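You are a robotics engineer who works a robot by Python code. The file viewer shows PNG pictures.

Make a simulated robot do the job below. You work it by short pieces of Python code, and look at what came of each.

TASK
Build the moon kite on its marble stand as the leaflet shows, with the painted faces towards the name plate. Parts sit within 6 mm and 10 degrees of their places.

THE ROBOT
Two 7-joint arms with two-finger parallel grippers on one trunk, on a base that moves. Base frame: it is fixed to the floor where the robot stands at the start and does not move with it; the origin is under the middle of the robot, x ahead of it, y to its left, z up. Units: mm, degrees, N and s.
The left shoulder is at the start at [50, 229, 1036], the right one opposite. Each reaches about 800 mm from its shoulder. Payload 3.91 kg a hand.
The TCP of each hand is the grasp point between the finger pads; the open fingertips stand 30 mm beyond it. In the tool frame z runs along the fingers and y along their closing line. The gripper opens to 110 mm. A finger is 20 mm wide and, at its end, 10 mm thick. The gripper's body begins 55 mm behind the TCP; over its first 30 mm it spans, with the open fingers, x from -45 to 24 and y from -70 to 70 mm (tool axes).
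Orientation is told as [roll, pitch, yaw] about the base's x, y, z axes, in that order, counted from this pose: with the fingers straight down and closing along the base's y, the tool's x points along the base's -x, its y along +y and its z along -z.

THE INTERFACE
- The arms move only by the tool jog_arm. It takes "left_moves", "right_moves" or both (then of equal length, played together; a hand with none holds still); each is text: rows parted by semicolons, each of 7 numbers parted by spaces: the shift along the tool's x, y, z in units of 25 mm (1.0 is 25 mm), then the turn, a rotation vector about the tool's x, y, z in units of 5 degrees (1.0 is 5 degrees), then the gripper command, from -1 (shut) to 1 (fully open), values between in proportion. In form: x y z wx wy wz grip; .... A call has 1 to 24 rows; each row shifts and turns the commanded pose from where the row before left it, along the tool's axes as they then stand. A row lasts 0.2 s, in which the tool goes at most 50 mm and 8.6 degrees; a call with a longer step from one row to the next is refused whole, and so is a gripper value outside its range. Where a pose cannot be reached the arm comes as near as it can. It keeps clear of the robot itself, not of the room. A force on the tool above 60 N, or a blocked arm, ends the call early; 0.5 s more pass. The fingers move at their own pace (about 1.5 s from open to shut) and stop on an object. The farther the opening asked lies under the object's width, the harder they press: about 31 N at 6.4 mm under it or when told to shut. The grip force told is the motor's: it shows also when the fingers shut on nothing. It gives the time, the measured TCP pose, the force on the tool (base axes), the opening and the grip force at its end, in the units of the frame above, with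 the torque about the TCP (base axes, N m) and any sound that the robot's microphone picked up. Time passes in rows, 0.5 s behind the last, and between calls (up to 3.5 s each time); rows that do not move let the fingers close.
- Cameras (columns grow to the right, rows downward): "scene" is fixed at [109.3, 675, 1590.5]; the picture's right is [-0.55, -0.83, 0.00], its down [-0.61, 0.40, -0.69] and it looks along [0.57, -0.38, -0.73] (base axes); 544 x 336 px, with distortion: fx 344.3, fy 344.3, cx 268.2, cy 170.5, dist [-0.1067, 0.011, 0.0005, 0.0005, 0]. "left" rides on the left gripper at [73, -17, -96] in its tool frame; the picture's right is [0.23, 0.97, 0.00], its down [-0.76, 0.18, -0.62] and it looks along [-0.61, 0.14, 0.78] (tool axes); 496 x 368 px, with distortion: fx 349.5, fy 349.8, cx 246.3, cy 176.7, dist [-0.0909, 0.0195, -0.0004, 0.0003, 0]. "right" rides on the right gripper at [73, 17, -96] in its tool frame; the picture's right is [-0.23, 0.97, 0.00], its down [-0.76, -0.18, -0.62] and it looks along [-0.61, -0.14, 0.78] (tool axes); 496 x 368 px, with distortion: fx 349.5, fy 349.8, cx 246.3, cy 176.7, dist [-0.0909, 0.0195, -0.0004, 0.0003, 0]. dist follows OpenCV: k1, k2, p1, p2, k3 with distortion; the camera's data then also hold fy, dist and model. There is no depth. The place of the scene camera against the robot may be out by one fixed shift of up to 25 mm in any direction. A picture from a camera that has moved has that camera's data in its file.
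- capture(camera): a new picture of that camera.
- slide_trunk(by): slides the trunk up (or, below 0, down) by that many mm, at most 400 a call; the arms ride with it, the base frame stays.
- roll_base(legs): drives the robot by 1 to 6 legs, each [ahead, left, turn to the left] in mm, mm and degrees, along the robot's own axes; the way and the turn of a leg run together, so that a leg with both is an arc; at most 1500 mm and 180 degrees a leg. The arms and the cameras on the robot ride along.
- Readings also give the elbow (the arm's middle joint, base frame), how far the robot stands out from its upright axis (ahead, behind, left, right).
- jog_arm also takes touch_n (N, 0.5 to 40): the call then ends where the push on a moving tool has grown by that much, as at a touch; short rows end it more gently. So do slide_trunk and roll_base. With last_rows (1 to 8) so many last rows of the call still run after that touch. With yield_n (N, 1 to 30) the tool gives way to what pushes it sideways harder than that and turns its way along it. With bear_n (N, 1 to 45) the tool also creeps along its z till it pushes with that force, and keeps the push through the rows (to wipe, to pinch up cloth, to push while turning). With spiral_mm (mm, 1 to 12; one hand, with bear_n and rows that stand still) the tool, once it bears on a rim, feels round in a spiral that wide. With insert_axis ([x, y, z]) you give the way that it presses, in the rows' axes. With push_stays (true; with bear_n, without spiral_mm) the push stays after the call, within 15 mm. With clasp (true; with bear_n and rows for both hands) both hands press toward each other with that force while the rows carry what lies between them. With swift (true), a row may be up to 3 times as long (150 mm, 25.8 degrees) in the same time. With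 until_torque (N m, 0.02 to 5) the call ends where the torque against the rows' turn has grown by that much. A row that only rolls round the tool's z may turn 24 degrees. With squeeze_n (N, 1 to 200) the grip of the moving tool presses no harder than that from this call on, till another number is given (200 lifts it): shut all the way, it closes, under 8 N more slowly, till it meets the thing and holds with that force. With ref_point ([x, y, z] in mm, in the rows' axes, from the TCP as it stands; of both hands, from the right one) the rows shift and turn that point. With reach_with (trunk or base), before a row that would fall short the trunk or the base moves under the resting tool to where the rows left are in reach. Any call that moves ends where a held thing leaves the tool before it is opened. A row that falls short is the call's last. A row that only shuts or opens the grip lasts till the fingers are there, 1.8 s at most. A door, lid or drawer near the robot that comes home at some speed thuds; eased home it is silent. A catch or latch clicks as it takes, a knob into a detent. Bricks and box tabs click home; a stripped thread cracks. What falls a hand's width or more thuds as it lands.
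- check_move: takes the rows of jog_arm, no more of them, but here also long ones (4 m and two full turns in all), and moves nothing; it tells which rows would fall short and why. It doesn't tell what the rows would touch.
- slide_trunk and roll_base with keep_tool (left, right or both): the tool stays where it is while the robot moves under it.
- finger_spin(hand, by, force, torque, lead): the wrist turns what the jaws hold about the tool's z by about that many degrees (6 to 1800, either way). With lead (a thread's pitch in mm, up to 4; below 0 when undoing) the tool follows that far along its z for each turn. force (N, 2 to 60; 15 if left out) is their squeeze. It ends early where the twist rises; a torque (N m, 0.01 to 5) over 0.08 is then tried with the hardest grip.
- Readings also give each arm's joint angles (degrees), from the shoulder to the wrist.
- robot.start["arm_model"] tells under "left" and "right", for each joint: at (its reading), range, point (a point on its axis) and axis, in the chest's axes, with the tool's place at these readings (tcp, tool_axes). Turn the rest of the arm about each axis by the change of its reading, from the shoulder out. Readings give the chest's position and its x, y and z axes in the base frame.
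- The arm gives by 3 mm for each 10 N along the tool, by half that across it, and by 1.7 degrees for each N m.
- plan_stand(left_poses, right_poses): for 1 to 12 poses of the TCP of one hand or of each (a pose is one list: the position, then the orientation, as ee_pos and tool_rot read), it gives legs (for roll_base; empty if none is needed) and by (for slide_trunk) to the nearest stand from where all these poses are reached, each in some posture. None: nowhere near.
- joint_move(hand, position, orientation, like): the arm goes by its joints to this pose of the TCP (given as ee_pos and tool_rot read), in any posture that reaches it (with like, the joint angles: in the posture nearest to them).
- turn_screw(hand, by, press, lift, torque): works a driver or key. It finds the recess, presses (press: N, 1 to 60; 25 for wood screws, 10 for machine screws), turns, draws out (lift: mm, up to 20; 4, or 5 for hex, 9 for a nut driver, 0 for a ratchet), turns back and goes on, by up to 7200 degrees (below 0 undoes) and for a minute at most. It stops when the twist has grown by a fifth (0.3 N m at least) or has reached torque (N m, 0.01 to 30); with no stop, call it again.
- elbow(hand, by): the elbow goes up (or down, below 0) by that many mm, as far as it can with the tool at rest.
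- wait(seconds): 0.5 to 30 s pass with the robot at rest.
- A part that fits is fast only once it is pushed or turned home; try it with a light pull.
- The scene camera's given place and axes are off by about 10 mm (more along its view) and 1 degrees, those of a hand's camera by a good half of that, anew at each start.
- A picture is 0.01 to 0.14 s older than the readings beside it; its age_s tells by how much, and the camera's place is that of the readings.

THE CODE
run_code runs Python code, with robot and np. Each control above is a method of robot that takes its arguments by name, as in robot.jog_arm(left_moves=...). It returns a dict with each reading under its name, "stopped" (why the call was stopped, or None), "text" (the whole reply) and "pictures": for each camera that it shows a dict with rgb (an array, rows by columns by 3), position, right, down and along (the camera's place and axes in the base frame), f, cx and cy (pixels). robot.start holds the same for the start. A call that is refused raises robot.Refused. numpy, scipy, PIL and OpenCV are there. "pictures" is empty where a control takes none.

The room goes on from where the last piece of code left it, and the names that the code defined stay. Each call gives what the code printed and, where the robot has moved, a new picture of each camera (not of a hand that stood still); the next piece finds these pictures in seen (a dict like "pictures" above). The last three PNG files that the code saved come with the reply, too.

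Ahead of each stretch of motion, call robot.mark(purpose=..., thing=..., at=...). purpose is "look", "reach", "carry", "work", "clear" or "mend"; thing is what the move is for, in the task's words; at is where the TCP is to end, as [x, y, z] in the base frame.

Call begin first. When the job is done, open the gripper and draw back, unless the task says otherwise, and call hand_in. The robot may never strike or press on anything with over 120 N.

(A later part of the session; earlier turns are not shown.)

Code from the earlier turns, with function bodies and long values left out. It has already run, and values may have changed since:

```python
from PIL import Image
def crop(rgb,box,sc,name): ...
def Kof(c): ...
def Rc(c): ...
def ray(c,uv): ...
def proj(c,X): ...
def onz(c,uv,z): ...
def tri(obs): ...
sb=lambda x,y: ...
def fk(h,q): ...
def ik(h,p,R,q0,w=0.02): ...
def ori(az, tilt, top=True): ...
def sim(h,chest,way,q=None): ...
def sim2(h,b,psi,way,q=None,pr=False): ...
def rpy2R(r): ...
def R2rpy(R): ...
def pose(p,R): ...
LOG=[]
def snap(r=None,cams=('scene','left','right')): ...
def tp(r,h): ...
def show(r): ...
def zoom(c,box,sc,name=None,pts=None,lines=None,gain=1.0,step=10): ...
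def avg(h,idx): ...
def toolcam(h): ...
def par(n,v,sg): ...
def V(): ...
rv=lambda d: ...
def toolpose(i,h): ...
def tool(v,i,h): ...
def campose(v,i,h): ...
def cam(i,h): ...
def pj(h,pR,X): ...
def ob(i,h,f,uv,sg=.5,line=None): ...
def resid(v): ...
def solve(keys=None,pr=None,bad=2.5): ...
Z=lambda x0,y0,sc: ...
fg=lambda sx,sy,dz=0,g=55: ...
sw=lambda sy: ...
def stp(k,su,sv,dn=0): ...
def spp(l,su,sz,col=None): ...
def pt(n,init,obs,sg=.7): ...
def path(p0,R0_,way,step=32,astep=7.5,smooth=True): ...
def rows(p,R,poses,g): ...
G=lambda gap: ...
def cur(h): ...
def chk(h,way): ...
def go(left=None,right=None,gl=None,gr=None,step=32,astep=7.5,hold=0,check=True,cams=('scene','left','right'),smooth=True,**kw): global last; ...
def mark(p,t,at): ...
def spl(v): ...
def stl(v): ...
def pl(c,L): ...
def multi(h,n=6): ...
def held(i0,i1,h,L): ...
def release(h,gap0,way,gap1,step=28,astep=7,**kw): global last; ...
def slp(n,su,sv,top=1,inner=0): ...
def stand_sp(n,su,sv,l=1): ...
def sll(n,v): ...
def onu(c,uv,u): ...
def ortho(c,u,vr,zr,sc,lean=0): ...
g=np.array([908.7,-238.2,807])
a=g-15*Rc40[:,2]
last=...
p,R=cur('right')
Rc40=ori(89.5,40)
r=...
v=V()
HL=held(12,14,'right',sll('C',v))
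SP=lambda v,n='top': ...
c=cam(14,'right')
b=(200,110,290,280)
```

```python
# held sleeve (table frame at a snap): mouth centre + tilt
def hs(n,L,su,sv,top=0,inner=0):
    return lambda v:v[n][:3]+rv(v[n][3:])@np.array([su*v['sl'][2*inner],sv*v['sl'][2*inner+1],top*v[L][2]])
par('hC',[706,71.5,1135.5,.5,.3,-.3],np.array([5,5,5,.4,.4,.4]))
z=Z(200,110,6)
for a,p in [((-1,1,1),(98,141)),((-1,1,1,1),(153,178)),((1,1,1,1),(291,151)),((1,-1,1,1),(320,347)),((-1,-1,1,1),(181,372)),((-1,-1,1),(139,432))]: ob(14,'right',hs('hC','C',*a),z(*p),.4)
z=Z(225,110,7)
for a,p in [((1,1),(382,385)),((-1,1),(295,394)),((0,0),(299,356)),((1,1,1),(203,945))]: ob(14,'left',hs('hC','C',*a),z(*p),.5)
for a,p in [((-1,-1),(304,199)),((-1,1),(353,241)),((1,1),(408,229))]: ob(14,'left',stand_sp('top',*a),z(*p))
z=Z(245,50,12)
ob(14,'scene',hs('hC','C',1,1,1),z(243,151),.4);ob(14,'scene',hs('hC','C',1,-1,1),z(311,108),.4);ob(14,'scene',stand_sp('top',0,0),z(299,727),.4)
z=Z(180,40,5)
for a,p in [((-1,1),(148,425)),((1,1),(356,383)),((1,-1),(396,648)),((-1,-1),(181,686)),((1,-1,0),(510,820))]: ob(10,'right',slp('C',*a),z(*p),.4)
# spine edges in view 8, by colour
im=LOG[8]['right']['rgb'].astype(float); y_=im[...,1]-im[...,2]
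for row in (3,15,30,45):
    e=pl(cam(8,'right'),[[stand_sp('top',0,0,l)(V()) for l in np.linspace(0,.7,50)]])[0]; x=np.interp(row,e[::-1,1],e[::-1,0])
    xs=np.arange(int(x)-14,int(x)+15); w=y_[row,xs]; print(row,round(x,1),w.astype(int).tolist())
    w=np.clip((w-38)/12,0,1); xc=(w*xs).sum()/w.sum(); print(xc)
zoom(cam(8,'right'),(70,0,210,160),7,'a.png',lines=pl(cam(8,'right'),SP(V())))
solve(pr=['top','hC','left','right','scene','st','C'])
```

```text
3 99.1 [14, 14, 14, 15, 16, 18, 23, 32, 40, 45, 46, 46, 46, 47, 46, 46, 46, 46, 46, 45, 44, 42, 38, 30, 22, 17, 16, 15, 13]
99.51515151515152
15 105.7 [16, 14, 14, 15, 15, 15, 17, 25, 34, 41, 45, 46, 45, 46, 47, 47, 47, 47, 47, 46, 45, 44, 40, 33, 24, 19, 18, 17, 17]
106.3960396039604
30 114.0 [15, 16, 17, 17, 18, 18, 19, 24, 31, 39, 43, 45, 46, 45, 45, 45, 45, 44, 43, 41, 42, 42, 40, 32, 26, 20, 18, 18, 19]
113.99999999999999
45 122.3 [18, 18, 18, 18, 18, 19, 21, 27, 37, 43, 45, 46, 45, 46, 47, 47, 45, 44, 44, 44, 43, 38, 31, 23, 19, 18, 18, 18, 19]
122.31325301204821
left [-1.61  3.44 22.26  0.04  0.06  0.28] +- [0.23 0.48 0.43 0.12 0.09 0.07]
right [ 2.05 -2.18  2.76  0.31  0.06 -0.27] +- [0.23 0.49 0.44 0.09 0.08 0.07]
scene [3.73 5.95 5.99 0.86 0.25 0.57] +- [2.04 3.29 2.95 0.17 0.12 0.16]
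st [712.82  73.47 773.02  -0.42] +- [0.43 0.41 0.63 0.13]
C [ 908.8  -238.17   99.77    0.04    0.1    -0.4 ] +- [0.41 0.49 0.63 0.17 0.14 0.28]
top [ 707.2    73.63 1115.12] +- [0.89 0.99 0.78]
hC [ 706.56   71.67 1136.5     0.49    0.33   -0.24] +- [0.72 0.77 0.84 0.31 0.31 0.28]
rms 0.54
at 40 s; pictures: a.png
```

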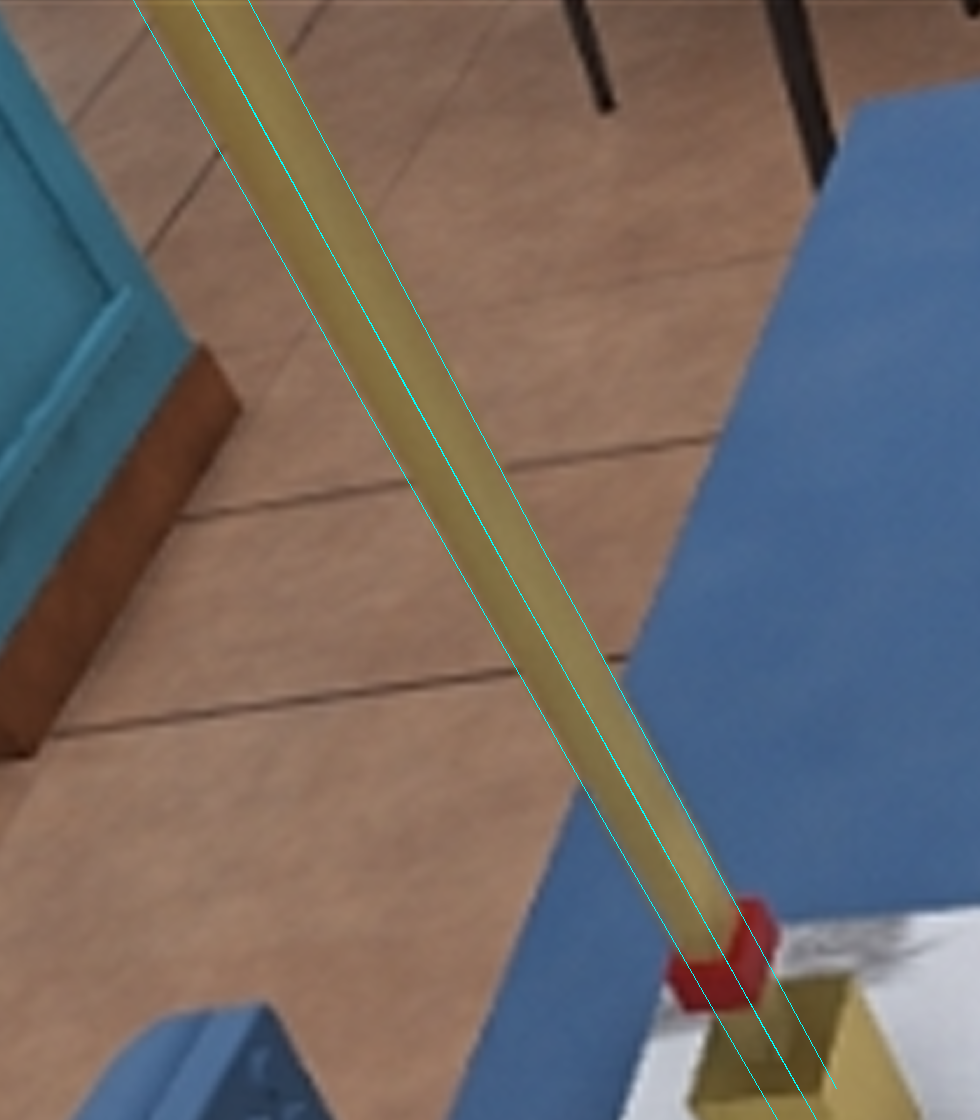

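```python
def grasp_of(n,i):
    v=V();p,R=tool(v,i,'right'); Rs=rv(v[n][3:]); return Rs.T@(p-v[n][:3]),Rs.T@R
def at(gs,m,tilt=(0,0,-.42)):
    Rs=rv(tilt); return np.array(m,float)+Rs@gs[0],Rs@gs[1]
gs=grasp_of('hC',14)
r=go(right=[at(gs,(707.4,73.6,1128),(0,-.3,-.42)),at(gs,(707.6,73.6,1105),(0,-.3,-.42)),at(gs,(711,73.5,1050),(0,-.3,-.42)),at(gs,(711.5,73.5,990),(0,-.3,-.42))],step=6.5,smooth=False,touch_n=3)
Image.fromarray(LOG[-1]['left']['rgb']).save('a.png');zoom(LOG[-1]['scene'],(220,30,370,180),6,'b.png');
```

```text
stopped: None t 46.6 base [332.2, 37.0, 39.5] chest [330.0, 40.6, 1037.9]
left [ 562.2  215.8 1040.4] z [0.512, -0.847, -0.144] x [-0.078, 0.121, -0.99] F [-0.5  0.3 -0.2] M [ 0.01 -0.   -0.04] gap 109.4 0.1 
   q [-38.2, 81.1, 48.5, 133.0, -22.4, 45.9, 115.8] elb [ 181.  448. 1006.]
right [ 710.1   61.  1095.3] z [0.016, 0.761, -0.648] x [-0.001, 0.648, 0.762] F [ 0.7 -0.2  0.9] M [ 0.01 -0.03 -0.01] gap 14.1 31.3 
   q [102.0, 38.1, -67.9, 113.1, -78.5, 64.1, 11.6] elb [ 740. -355. 1097.]
right joints allow a turn about the tool's z of : [230.0, -180.0]
snap 15
at 47 s; pictures: scene, right, a.png, b.png
```

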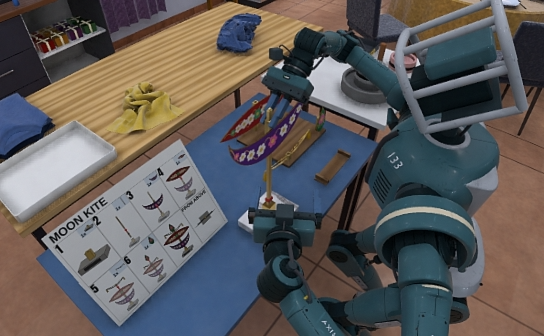

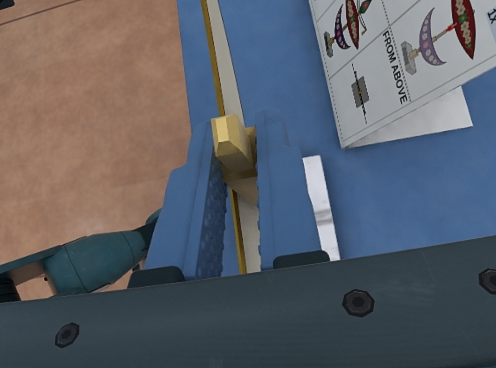

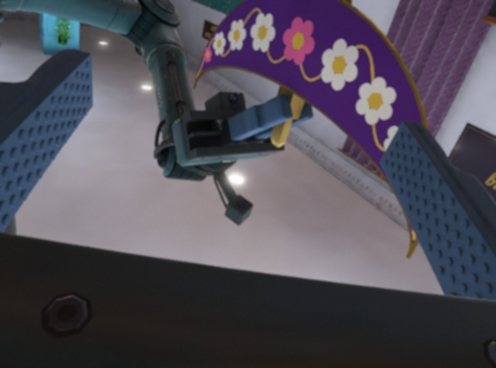

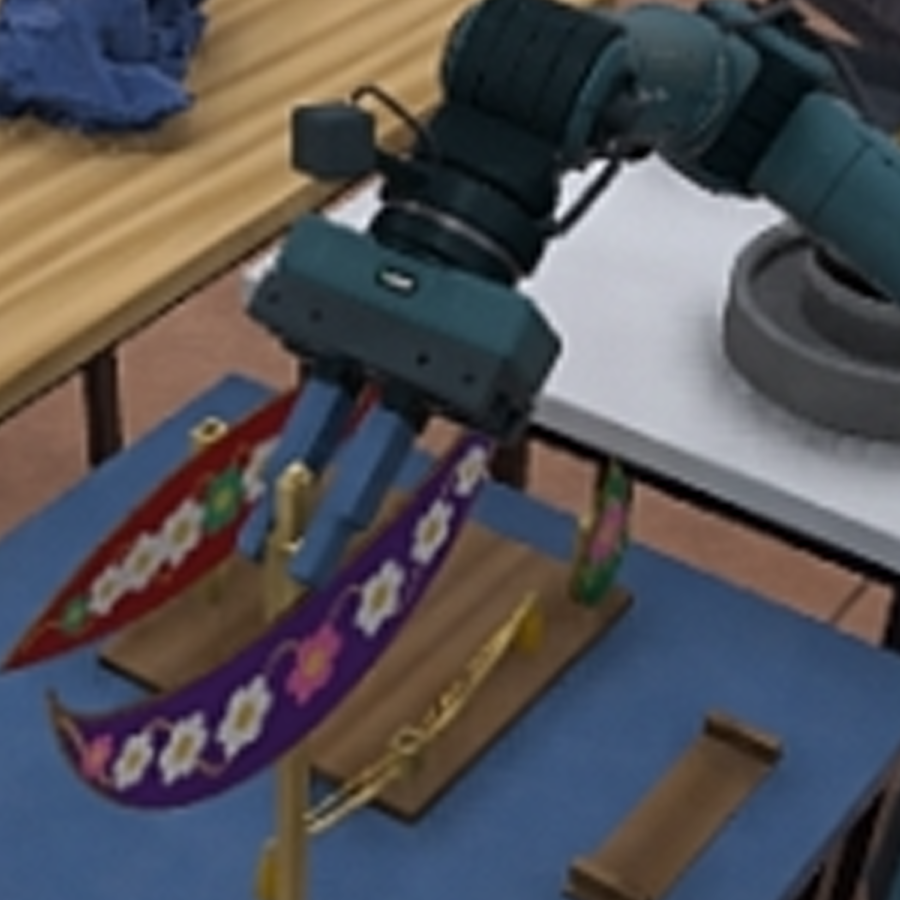

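```python
r=go(right=[at(gs,(712.5,73.5,880),(0,-.2,-.42)),at(gs,(712.7,73.5,792),(0,-.1,-.42))],step=8.5,smooth=False,touch_n=3.5)
p,R=cur('right');print('mouth',p-R@gs[1].T@gs[0])
zoom(LOG[-1]['scene'],(210,95,360,245),6,'b.png');
```

```text
stopped: stopped in row 24 (right hand): the force on the tool changed by as much as was asked; the commanded pose now lies on the row's line, as far along as the tool got t 55.1 base [332.2, 37.0, 39.5] chest [329.9, 40.5, 1037.4]
left [ 561.9  215.8 1040.3] z [0.511, -0.848, -0.143] x [-0.077, 0.12, -0.99] F [ 0.1  0.1 -0.2] M [ 0.02 -0.01  0.01] gap 109.4 0.0 
   q [-38.2, 81.1, 48.6, 133.0, -22.4, 45.9, 115.9] elb [ 180.  444. 1002.]
right [710.7  61.3 909.6] z [0.017, 0.765, -0.644] x [0.002, 0.644, 0.765] F [-0.2 -0.5  0. ] M [-0.03  0.01  0.03] gap 14.1 30.6 
   q [81.8, 43.8, -82.1, 123.8, -104.6, 46.1, 13.5] elb [ 734. -382. 1007.]
right joints allow a turn about the tool's z of : [200.0, -190.0]
stopped in row 24 (right hand) : the force on the tool changed by as much as was asked; the commanded pose now lies on the row's line, as far along as the tool got
snap 16
mouth [711.21  74.03 802.11]
at 55 s; pictures: scene, right, b.png
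```

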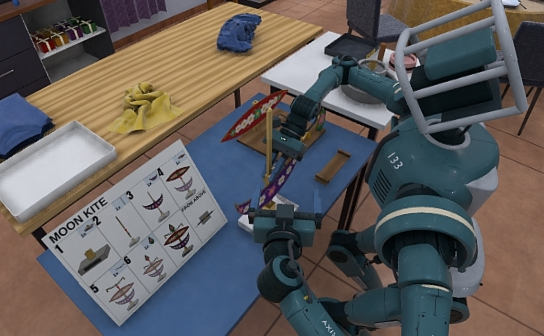

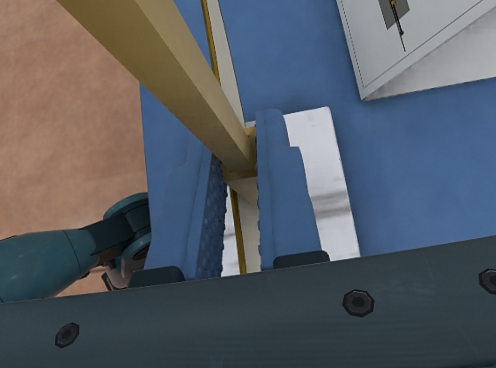

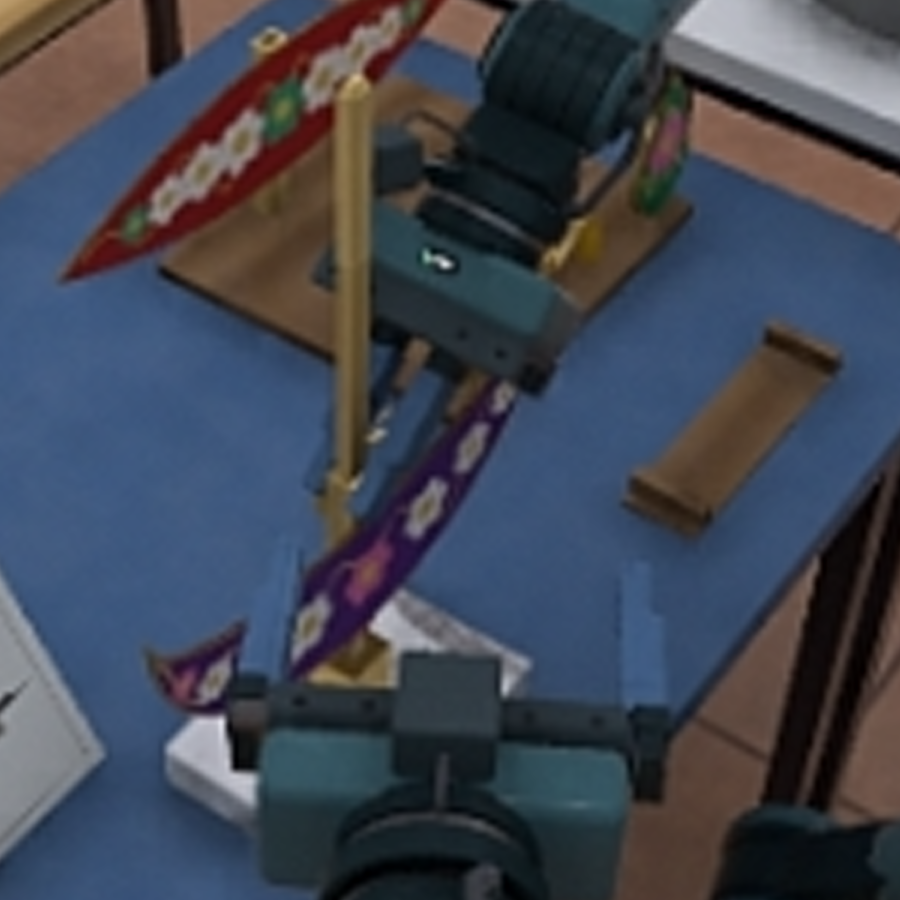

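```python
Rw=ori(89.7,50); gw=np.array([1007,-238.8,831.5]); aw=gw-17*Rw[:,2]
p,R=cur('right')
mark('clear','crescent tail',p-48*R[:,2]+[3,0,8])
r=release('right',36,[(p-48*R[:,2]+[3,0,8],R)],52)
mark('reach','red wing of the moon kite',aw)
r=go(right=[((760,0,975),R),((950,-230,950),Rw),(aw-52*Rw[:,2]+[-2,0,0],Rw)],step=34)
c=cam(18,'right');b=(180,40,340,280);zoom(c,b,5,'a.png',lines=pl(c,sll('W',V())),gain=1.2);
```

```text
stopped: None t 56.7 base [332.2, 37.0, 39.5] chest [330.0, 40.7, 1037.5]
left [ 563.2  215.7 1038.9] z [0.509, -0.848, -0.144] x [-0.078, 0.121, -0.99] F [ 0.5 -0.3  0.5] M [-0.02 -0.    0.02] gap 109.4 0.0 
   q [-38.2, 81.2, 48.6, 133.0, -22.4, 45.9, 115.9] elb [ 177.  446. 1003.]
right [713.4  25.9 948.3] z [0.015, 0.765, -0.644] x [0.001, 0.644, 0.765] F [ 0.2 -0.4 -0.1] M [ 0.02  0.02 -0.02] gap 52.4 0.1 
   q [85.2, 50.9, -77.7, 127.2, -94.2, 49.1, 8.4] elb [ 722. -419. 1023.]
right joints allow a turn about the tool's z of : [160.0, -180.0]
snap 17
stopped: None t 60.2 base [332.2, 37.0, 39.5] chest [330.0, 40.6, 1038.1]
left [ 563.1  215.5 1038.9] z [0.508, -0.849, -0.144] x [-0.078, 0.122, -0.99] F [-0.8  0.2  0.8] M [0.02 0.02 0.  ] gap 109.4 0.1 
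   q [-38.3, 81.1, 48.5, 133.0, -22.5, 45.9, 115.8] elb [ 177.  446. 1003.]
right [1006.8 -282.5  885.8] z [0.005, 0.644, -0.765] x [0.001, 0.765, 0.644] F [ 0.5  0.2 -0.3] M [-0.02 -0.    0.01] gap 52.4 0.1 
   q [80.6, 55.7, -71.9, 47.8, -61.5, 86.1, -79.3] elb [ 708. -438. 1013.]
right joints allow a turn about the tool's z of : [260.0, -90.0]
snap 18
at 60 s; pictures: scene, right, a.png
```

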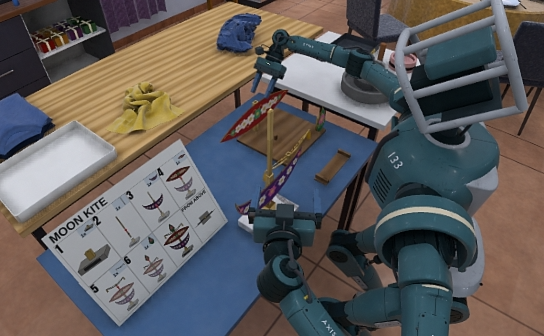

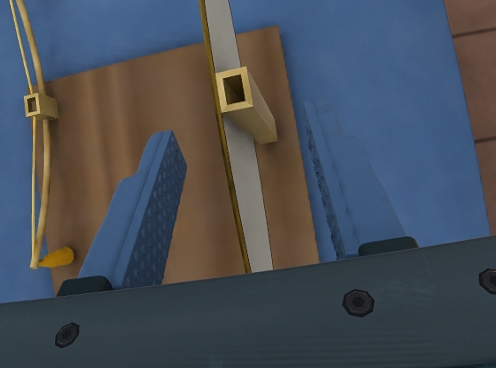

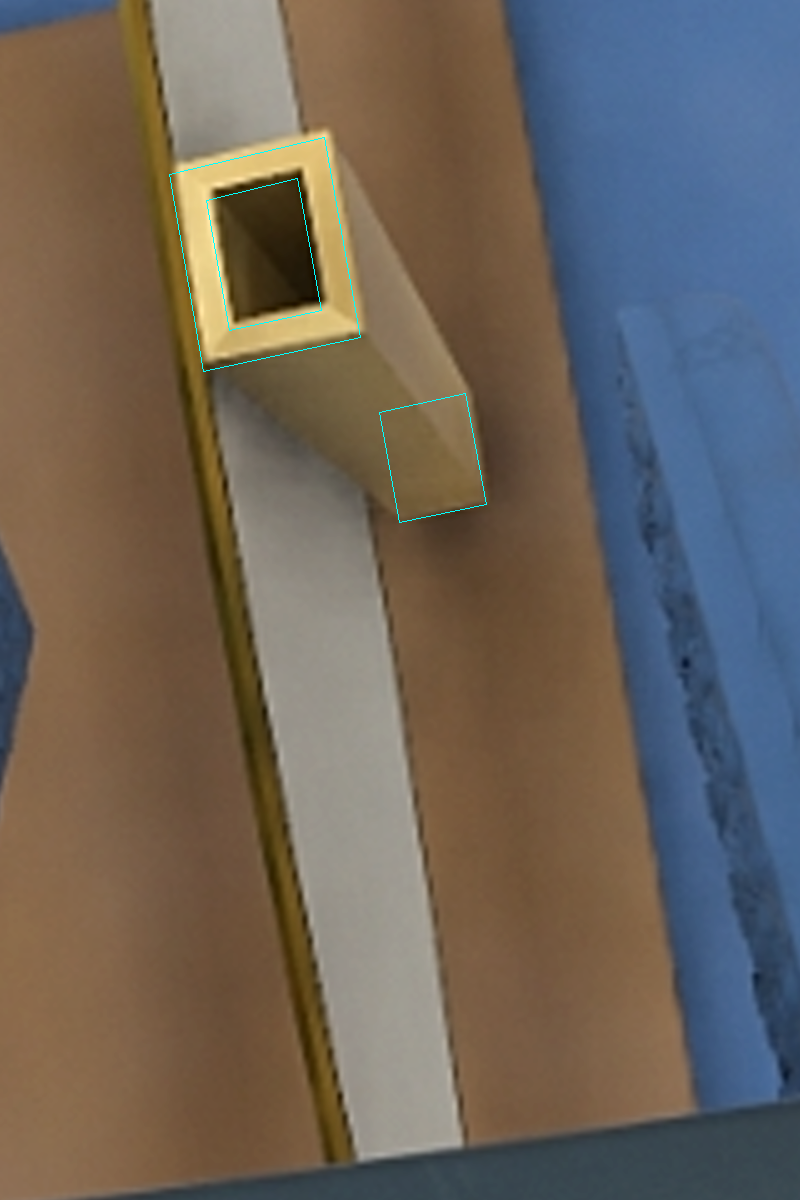

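```python
gw=np.array([1006.6,-238.3,831]); aw=gw-17*Rw[:,2]
r=go(right=[(aw,Rw)],step=18)
if r and not r['stopped'] and np.linalg.norm(r['right_force'])<3:
    r=go(right=[],gr=-1,hold=1)
b=(180,40,320,270);Image.fromarray(np.hstack([zoom(cam(i,'right'),b,5,lines=pl(cam(i,'right'),sll('W',V()))) for i in(19,20)])).save('a.png')
```

```text
stopped: None t 61.3 base [332.2, 37.0, 39.5] chest [330.0, 40.6, 1038.1]
left [ 563.   215.5 1039. ] z [0.511, -0.848, -0.143] x [-0.077, 0.12, -0.99] F [ 0.9  0.7 -0.4] M [0.02 0.02 0.01] gap 109.4 0.1 
   q [-38.3, 81.1, 48.5, 133.0, -22.4, 45.9, 115.8] elb [ 177.  446. 1003.]
right [1005.9 -249.4  843.3] z [0.007, 0.644, -0.765] x [0.003, 0.765, 0.644] F [-0.2  0.2  0.7] M [-0.02 -0.02 -0.03] gap 52.4 0.0 
   q [75.8, 53.7, -72.1, 50.8, -61.6, 79.5, -78.2] elb [ 709. -431.  994.]
right joints allow a turn about the tool's z of : [260.0, -90.0]
snap 19
stopped: None t 62.5 base [332.2, 37.0, 39.5] chest [330.0, 40.6, 1038.1]
left [ 563.1  215.6 1038.9] z [0.51, -0.849, -0.143] x [-0.077, 0.12, -0.99] F [ 0.2 -0.1  0.3] M [-0.   -0.03  0.01] gap 109.4 0.2 
   q [-38.3, 81.1, 48.5, 133.0, -22.4, 45.9, 115.8] elb [ 177.  446. 1003.]
right [1006.2 -249.8  844. ] z [0.006, 0.64, -0.768] x [0.005, 0.768, 0.64] F [ 1.4  0.7 -0.4] M [ 0.01 -0.12  0.04] gap 17.4 30.9 
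   q [76.0, 53.5, -72.2, 50.6, -61.7, 79.7, -78.0] elb [ 711. -433.  996.]
left_mean force : [-0.05, 0.18, 0.02]
right_mean force : [0.26, 0.34, -0.19]
right joints allow a turn about the tool's z of : [260.0, -90.0]
snap 20
at 63 s; pictures: scene, right, a.png
```

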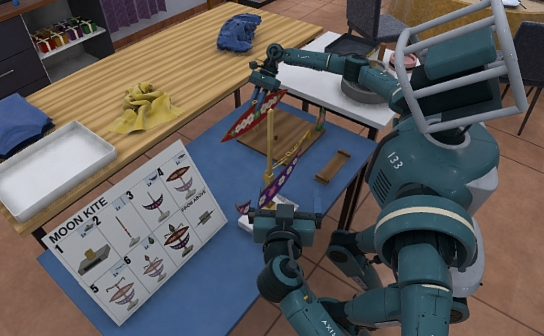

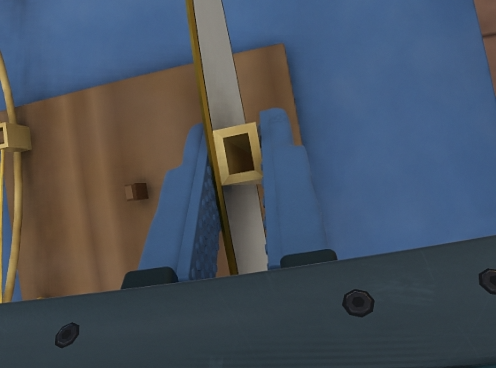

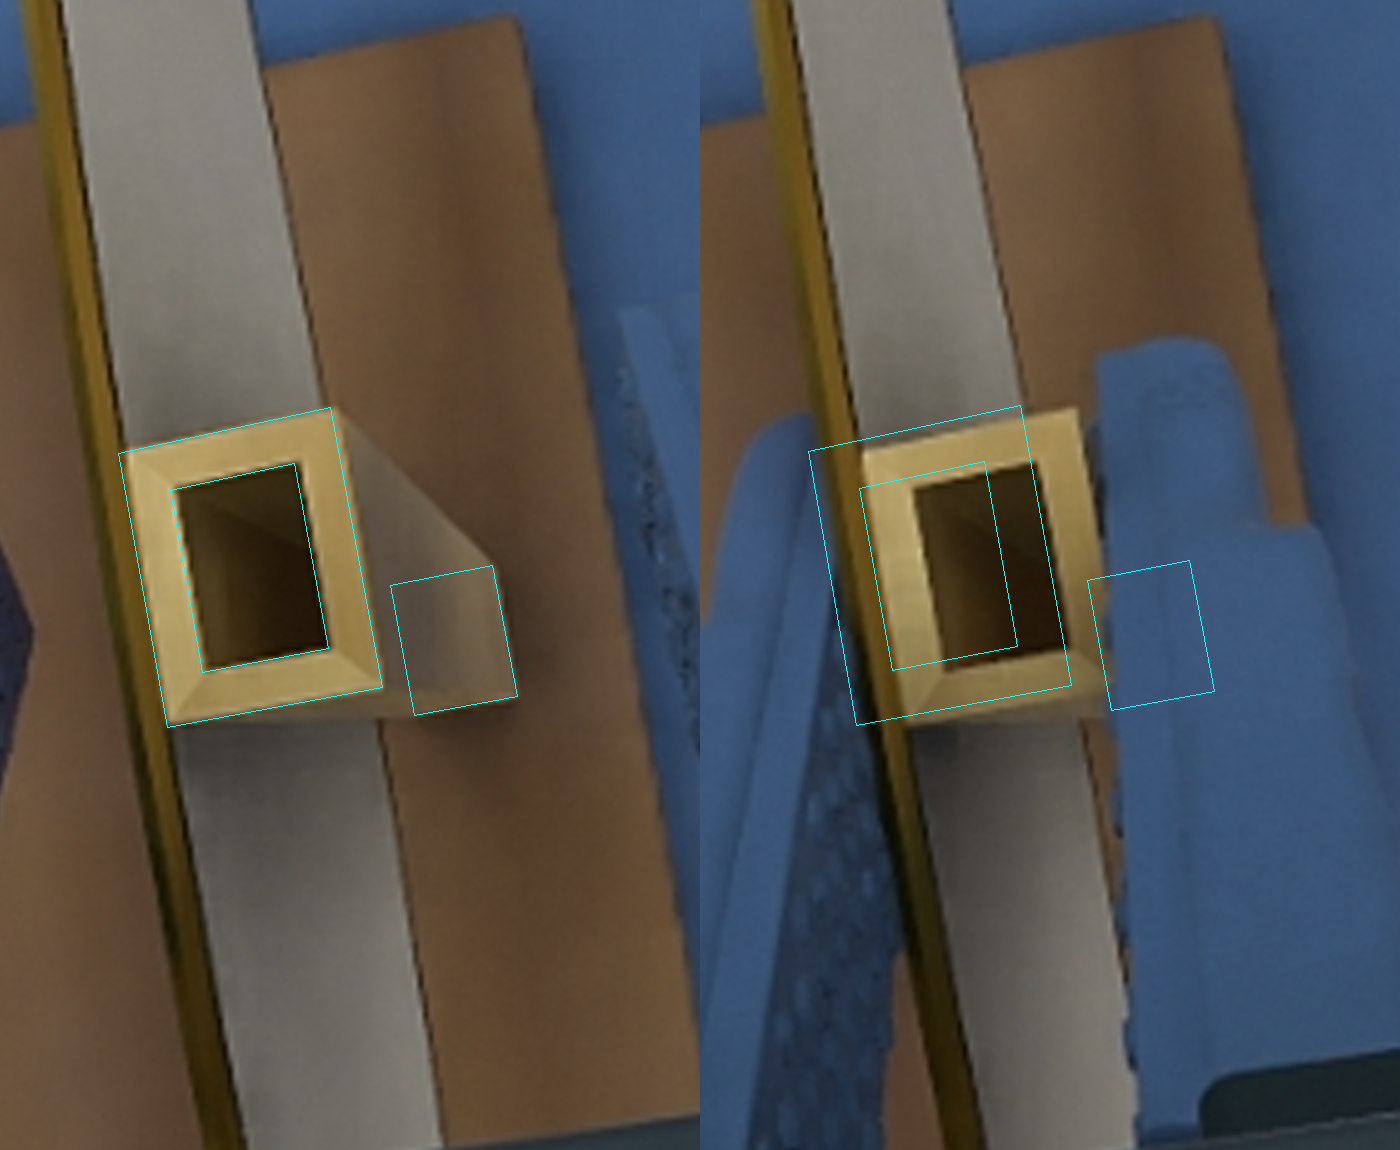

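```python
p,R=cur('right');print(p)
Rw=ori(89.6,50)
mark('carry','red wing onto the spine',(710,62,1035))
r=go(right=[(p+[.3,0,40],R)],step=12,cams=('right',))
if r and not r['stopped'] and r['right_finger_gap']>15:
    r=go(right=[((970,-200,1000),Rw),((830,10,1235),Rw),((765,55,1270),Rw),((707,63,1266),Rw)],step=32)
i=len(LOG)-1
for h in('right','left','scene'): LOG[i][h]['rgb']=multi(h)
v=V();HL=held(20,i,'right',sll('W',v));print(HL[0][:4].mean(0),HL[1][:4].mean(0),toolpose(i,'right')[0])
c=cam(i,'left');b=(225,100,315,220);Image.fromarray(np.hstack([zoom(c,b,8),zoom(c,b,8,lines=pl(c,HL+SP(v)))])).save('a.png')
c=cam(i,'scene');b=(245,35,295,130);Image.fromarray(np.hstack([zoom(c,b,12),zoom(c,b,12,lines=pl(c,HL+SP(v)))])).save('b.png')
c=cam(i,'right');b=(200,110,290,280);Image.fromarray(np.hstack([zoom(c,b,6),zoom(c,b,6,lines=pl(c,HL+SP(v)))])).save('c.png')
```

```text
[1006.53 -249.21  843.39]
stopped: None t 63.9 base [332.2, 37.0, 39.5] chest [330.0, 40.6, 1038.1]
left [ 563.   215.5 1039. ] z [0.511, -0.848, -0.143] x [-0.077, 0.12, -0.99] F [-0.  -0.6  1.2] M [ 0.03 -0.    0.  ] gap 109.4 0.0 
   q [-38.3, 81.1, 48.5, 133.0, -22.4, 45.9, 115.8] elb [ 177.  446. 1003.]
right [1006.3 -249.6  885.6] z [0.003, 0.639, -0.769] x [0.005, 0.769, 0.639] F [ 0.7  1.  -0.4] M [-0.01  0.   -0.01] gap 17.5 30.5 
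   q [80.4, 53.9, -71.7, 51.2, -62.8, 83.7, -74.7] elb [ 713. -432. 1013.]
right joints allow a turn about the tool's z of : [250.0, -100.0]
snap 21
stopped: None t 68.6 base [332.2, 37.0, 39.5] chest [330.0, 39.2, 1035.1]
left [ 563.1  215.5 1039. ] z [0.509, -0.848, -0.144] x [-0.078, 0.122, -0.99] F [0.3 0.2 0.8] M [0.02 0.02 0.  ] gap 109.4 0.0 
   q [-38.1, 81.2, 48.7, 133.0, -22.4, 45.9, 116.0] elb [ 179.  448. 1003.]
right [ 706.6   61.3 1266.6] z [0.005, 0.647, -0.763] x [0.004, 0.763, 0.647] F [-0.3  1.  -1. ] M [-0.01  0.01 -0.02] gap 17.5 30.7 
   q [126.1, 22.5, -67.5, 77.2, -60.0, 88.4, 2.6] elb [ 699. -292. 1213.]
right joints allow a turn about the tool's z of : [210.0, -180.0]
snap 22
[ 708.67   72.34 1134.48] [ 704.48   70.89 1268.89] [ 706.64   60.84 1266.26]
at 69 s; pictures: scene, right, a.png, b.png, c.png
```

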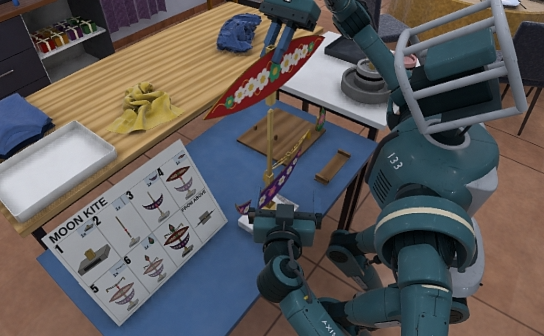

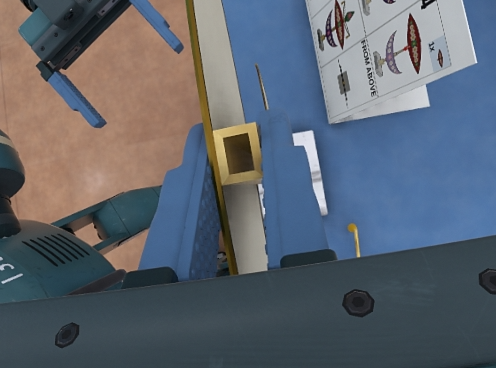

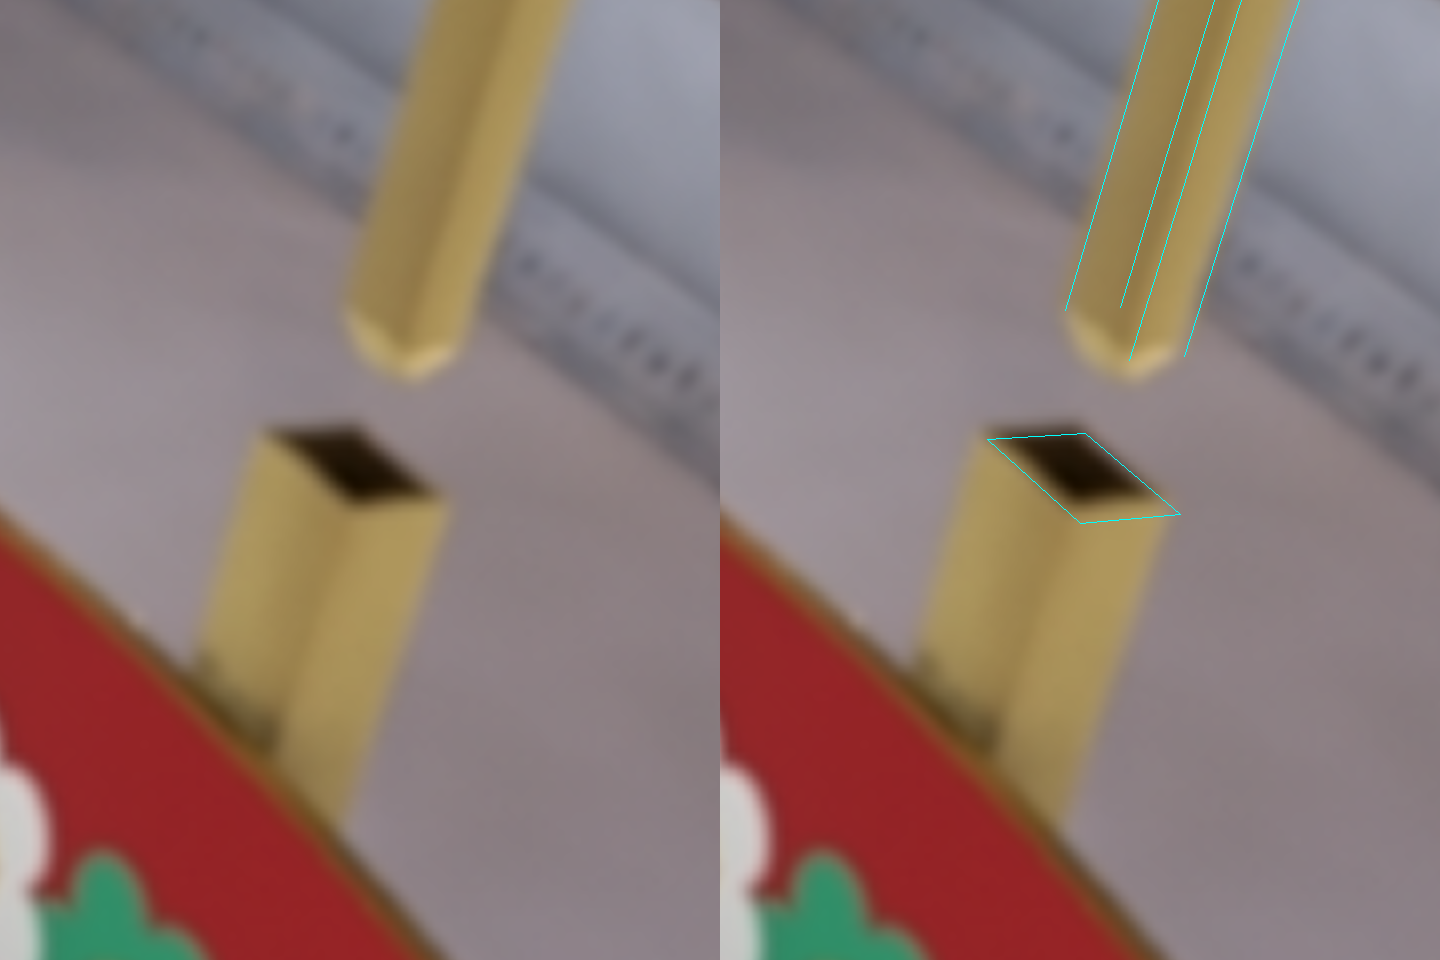

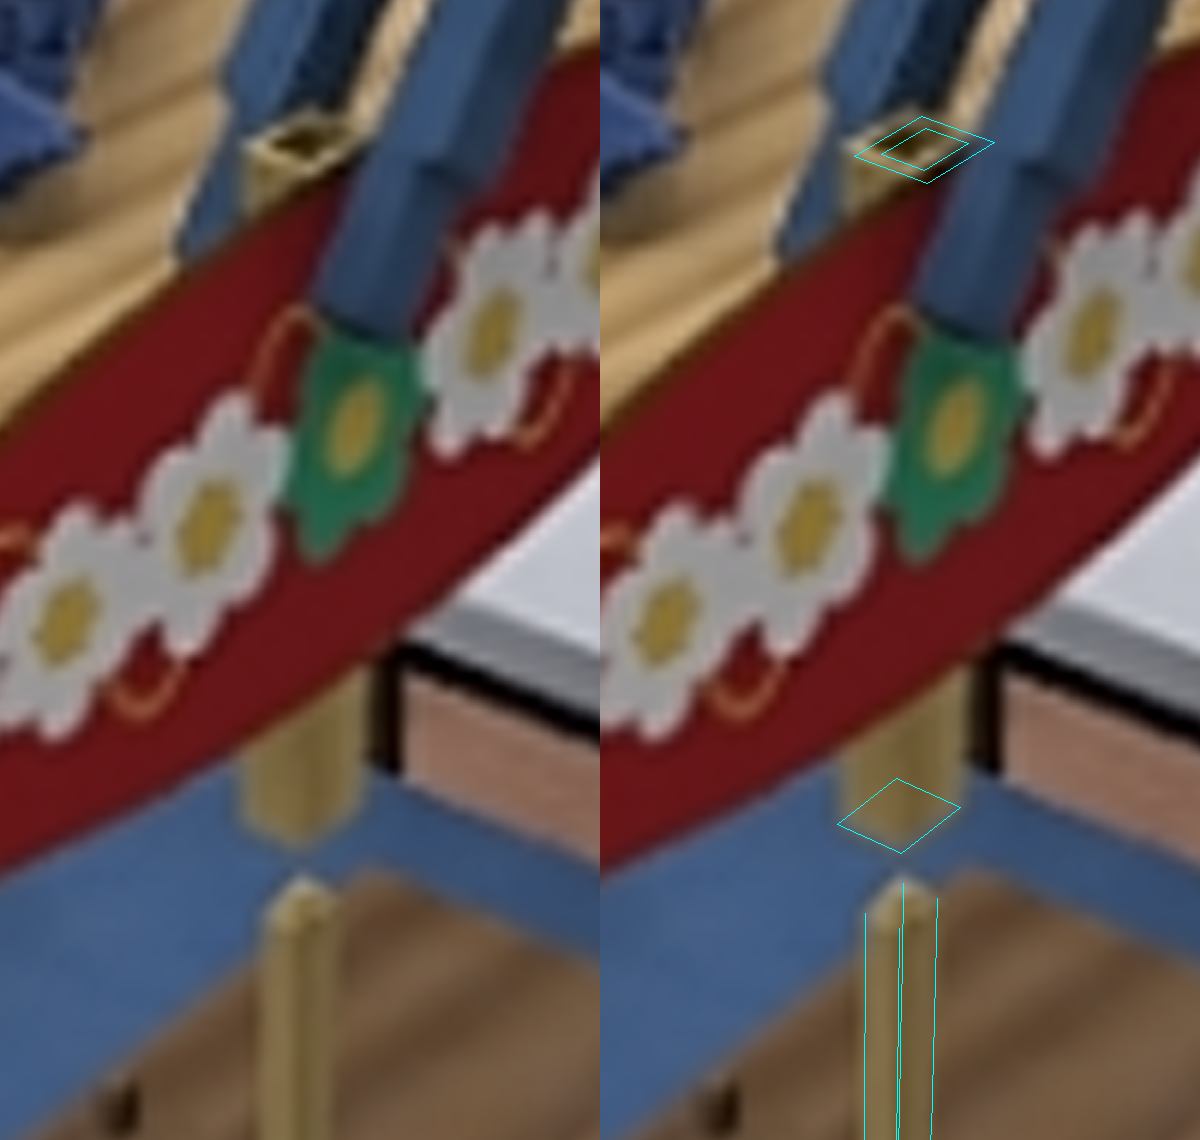

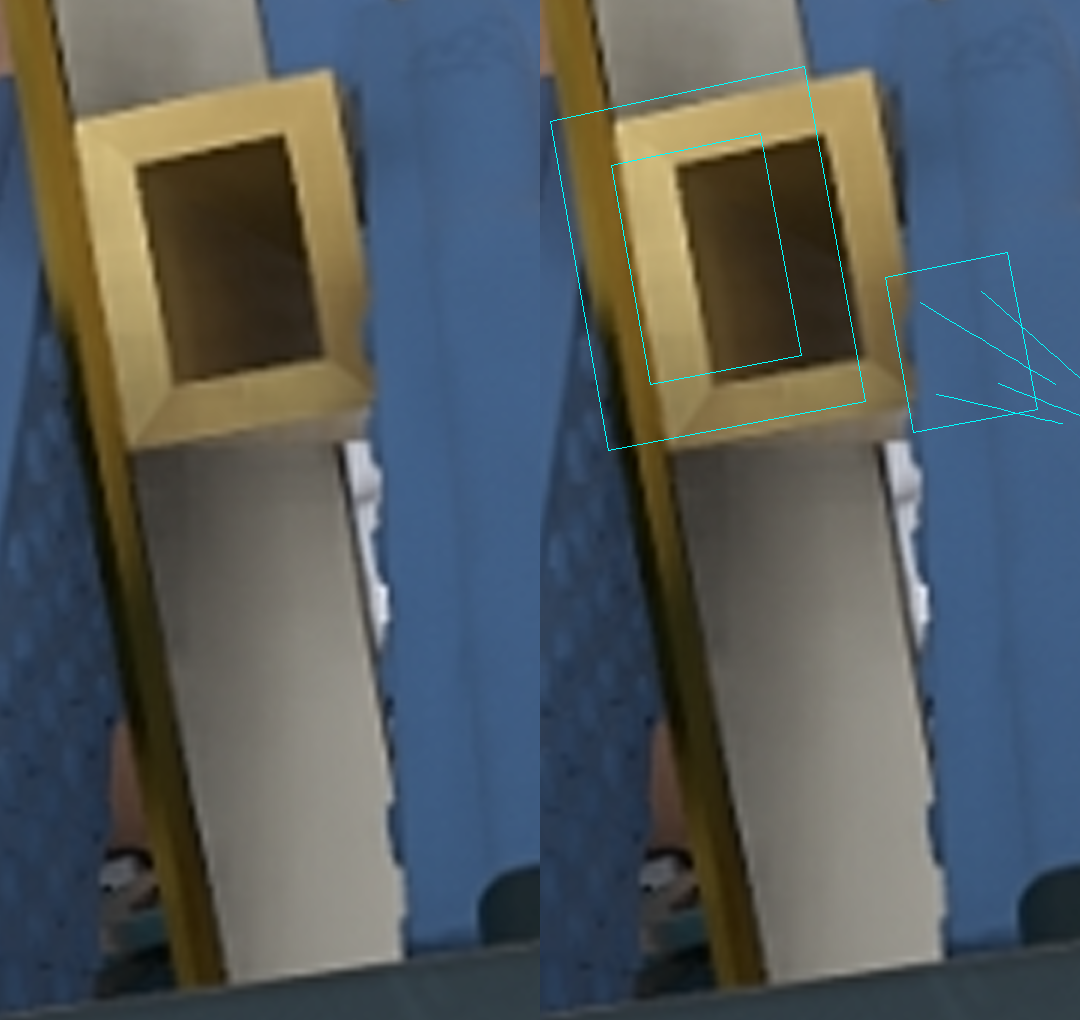

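```python
par('hW',[708,72.3,1134,.5,.2,-.3],np.array([5,5,5,.4,.4,.4]));par('top2',[707.2,73.6,1115.1],np.array([3,4,.5]))
z=Z(200,110,6)
for a,p in [((-1,1,1),(74,123)),((1,1,1),(332,68)),((-1,1,1,1),(135,166)),((1,1,1,1),(285,134)),((1,-1,1,1),(325,357)),((-1,-1,1,1),(173,386)),((-1,-1,1),(131,453))]: ob(22,'right',hs('hW','W',*a),z(*p),.4)
z=Z(225,100,8)
for a,p in [((1,1),(450,498)),((-1,1),(352,507)),((0,0),(354,465)),((-1,-1),(260,428))]: ob(22,'left',hs('hW','W',*a),z(*p),.4)
for a,p in [((-1,-1),(342,310)),((-1,1),(400,358)),((1,1),(461,345))]: ob(22,'left',stand_sp('top2',*a),z(*p),.4)
z=Z(245,35,12)
ob(22,'scene',hs('hW','W',0,0,1),z(305,143),.3);ob(22,'scene',hs('hW','W',-1,1),z(302,852),.4);ob(22,'scene',stand_sp('top2',0,0),z(301,907),.3)
z=Z(180,40,5)
for a,p in [((-1,1),(126,451)),((1,1),(337,407)),((1,-1),(386,686)),((-1,-1),(171,724)),((1,-1,0),(520,696)),((1,1,0),(495,563))]: ob(19,'right',slp('W',*a),z(*p),.4)
solve(pr=['top','top2','hW','left','right','scene','st','W'])
```

```text
left [-1.58  3.52 22.13  0.03  0.04  0.28] +- [0.21 0.46 0.41 0.11 0.08 0.07]
right [ 2.06 -2.06  2.65  0.33  0.06 -0.26] +- [0.22 0.47 0.42 0.09 0.07 0.06]
scene [4.69 5.89 6.01 0.86 0.2  0.59] +- [1.8  2.6  2.64 0.14 0.11 0.15]
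st [712.84  73.43 773.13  -0.43] +- [0.42 0.4  0.61 0.13]
W [1008.75 -238.86  134.6     0.15   -1.79   -0.15] +- [0.42 0.49 0.52 0.13 0.11 0.24]
top [ 707.09   73.56 1115.18] +- [0.76 0.82 0.59]
hW [ 708.46   70.86 1133.9     0.35   -0.09   -0.15] +- [0.69 0.73 0.56 0.29 0.28 0.26]
top2 [ 706.75   73.51 1115.08] +- [0.75 0.82 0.41]
rms 0.55
  bad 138 9 right [391.17 143.67] [-0.18 -1.05]
at 69 s; pictures: none, as the robot has not moved
```

```python
gs=grasp_of('hW',22);tl=(0,-.5,-.42)
r=go(right=[at(gs,(707.1,73.3,1128),tl),at(gs,(707.4,73.4,1105),tl),at(gs,(710,73.5,1050),tl),at(gs,(711.4,73.5,892),tl)],step=6,smooth=False,touch_n=3.5)
p,R=cur('right');print('mouth',p-R@gs[1].T@gs[0])
Image.fromarray(LOG[-1]['left']['rgb']).save('a.png');zoom(LOG[-1]['scene'],(190,70,360,240),6,'b.png');
```

```text
stopped: stopped in row 20 (right hand): the force on the tool changed by as much as was asked; the commanded pose now lies on the row's line, as far along as the tool got t 79.3 base [332.2, 37.0, 39.5] chest [330.0, 39.5, 1036.7]
left [ 563.   215.5 1038.9] z [0.511, -0.848, -0.143] x [-0.077, 0.12, -0.99] F [-0.2 -0.2  0.6] M [-0.01  0.01  0.02] gap 109.4 0.1 
   q [-38.3, 81.1, 48.5, 133.0, -22.4, 45.9, 115.8] elb [ 179.  446. 1004.]
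right [ 709.7   63.4 1034.2] z [0.01, 0.641, -0.767] x [0.001, 0.767, 0.641] F [ 0.6 -0.   1.2] M [-0.01 -0.06  0.02] gap 17.5 31.5 
   q [104.0, 36.4, -78.2, 113.9, -79.2, 64.2, 11.7] elb [ 746. -346. 1105.]
right joints allow a turn about the tool's z of : [160.0, -180.0]
stopped in row 20 (right hand) : the force on the tool changed by as much as was asked; the commanded pose now lies on the row's line, as far along as the tool got
snap 23
mouth [711.4   73.22 901.73]
at 79 s; pictures: scene, right, a.png, b.png
```

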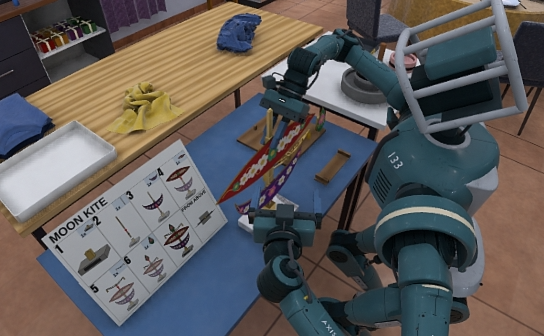

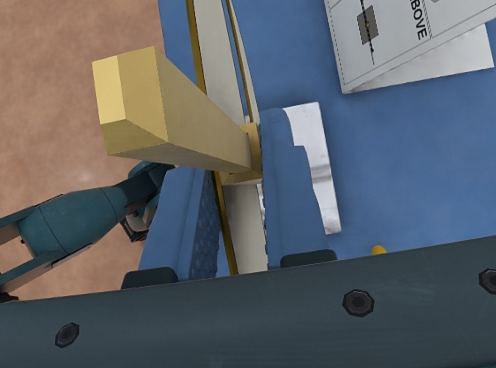

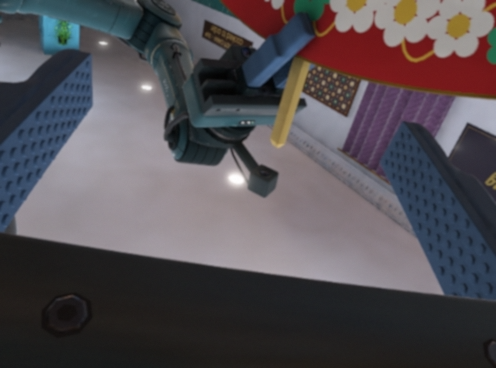

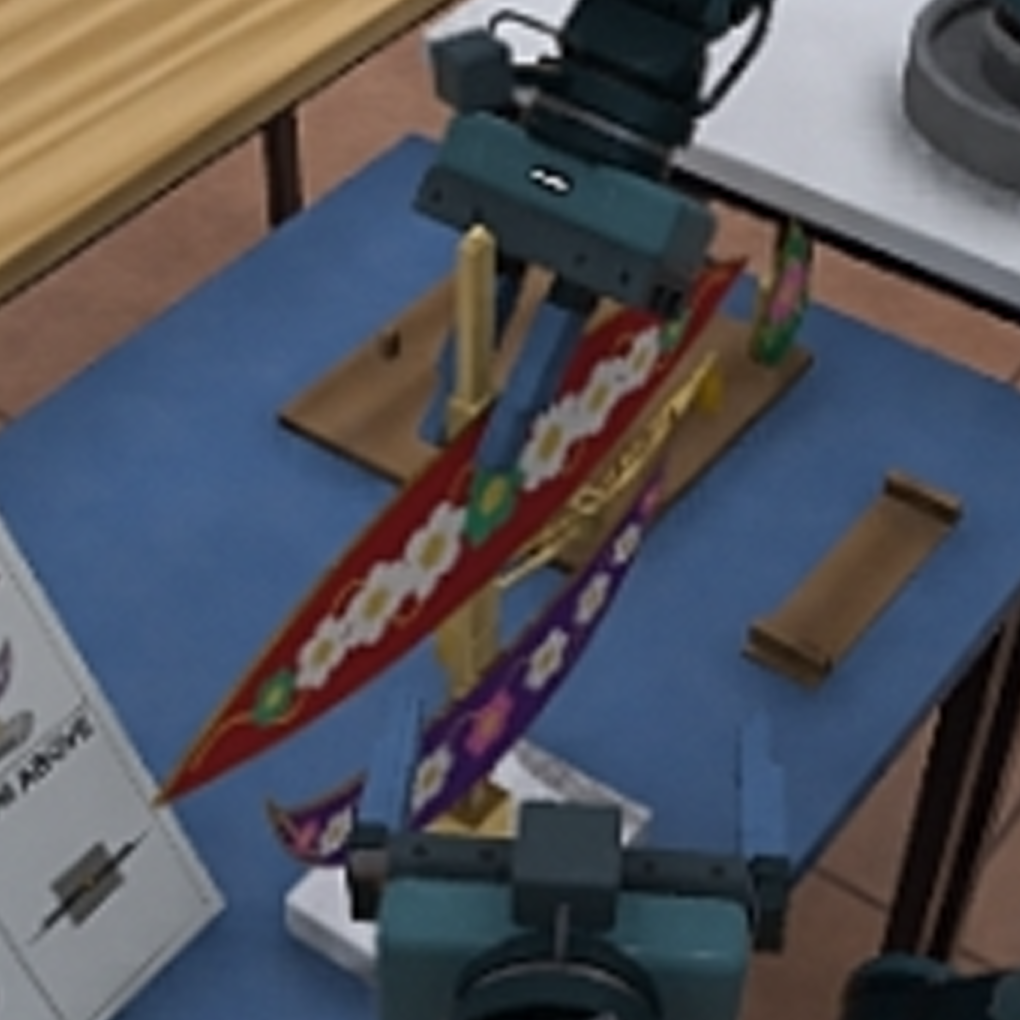

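```python
Rb=ori(89.7,55); gb=np.array([809.9,-177.2,728]); ab=gb-21*Rb[:,2]
p,R=cur('right')
mark('clear','red wing',p-56*R[:,2]+[0,0,4])
r=release('right',38,[(p-56*R[:,2]+[0,0,4],R)],46)
mark('reach','bow of the moon kite',ab)
r=go(right=[((790,-25,1080),R),((815,-170,930),Rb),(ab-50*Rb[:,2],Rb)],step=34)
i=len(LOG)-1;c=cam(i,'right');b=(180,20,320,200);zoom(c,b,6,'a.png',lines=pl(c,sll('B',V())),gain=1.2);
```

```text
stopped: None t 81.0 base [332.2, 37.0, 39.5] chest [330.1, 39.6, 1036.7]
left [ 563.   215.6 1038.9] z [0.512, -0.847, -0.143] x [-0.077, 0.12, -0.99] F [ 0.1 -0.3 -0.6] M [ 0.03 -0.    0.  ] gap 109.4 0.0 
   q [-38.3, 81.1, 48.5, 133.0, -22.4, 45.9, 115.8] elb [ 179.  446. 1004.]
right [ 707.3   27.2 1081.1] z [0.01, 0.641, -0.767] x [0.001, 0.767, 0.641] F [ 0.1 -0.7 -0.7] M [ 0.    0.   -0.05] gap 46.3 0.1 
   q [107.7, 41.1, -73.0, 113.8, -71.5, 70.3, 9.1] elb [ 730. -373. 1119.]
right joints allow a turn about the tool's z of : [220.0, -180.0]
snap 24
stopped: None t 84.4 base [332.2, 37.0, 39.5] chest [330.1, 39.6, 1037.1]
left [ 563.   215.6 1038.9] z [0.512, -0.847, -0.143] x [-0.077, 0.12, -0.99] F [ 0.6  0.4 -0.2] M [-0.06  0.    0.02] gap 109.4 0.0 
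   q [-38.3, 81.1, 48.4, 133.0, -22.5, 45.9, 115.7] elb [ 179.  446. 1004.]
right [ 809.  -218.3  786.4] z [0.005, 0.575, -0.818] x [0.007, 0.818, 0.575] F [0.4 0.7 1. ] M [-0.01 -0.01 -0.03] gap 46.3 0.1 
   q [67.5, 81.5, -83.7, 111.2, -71.0, 51.2, -52.3] elb [ 608. -540. 1016.]
right joints allow a turn about the tool's z of : [220.0, -120.0]
snap 25
at 84 s; pictures: scene, right, a.png
```

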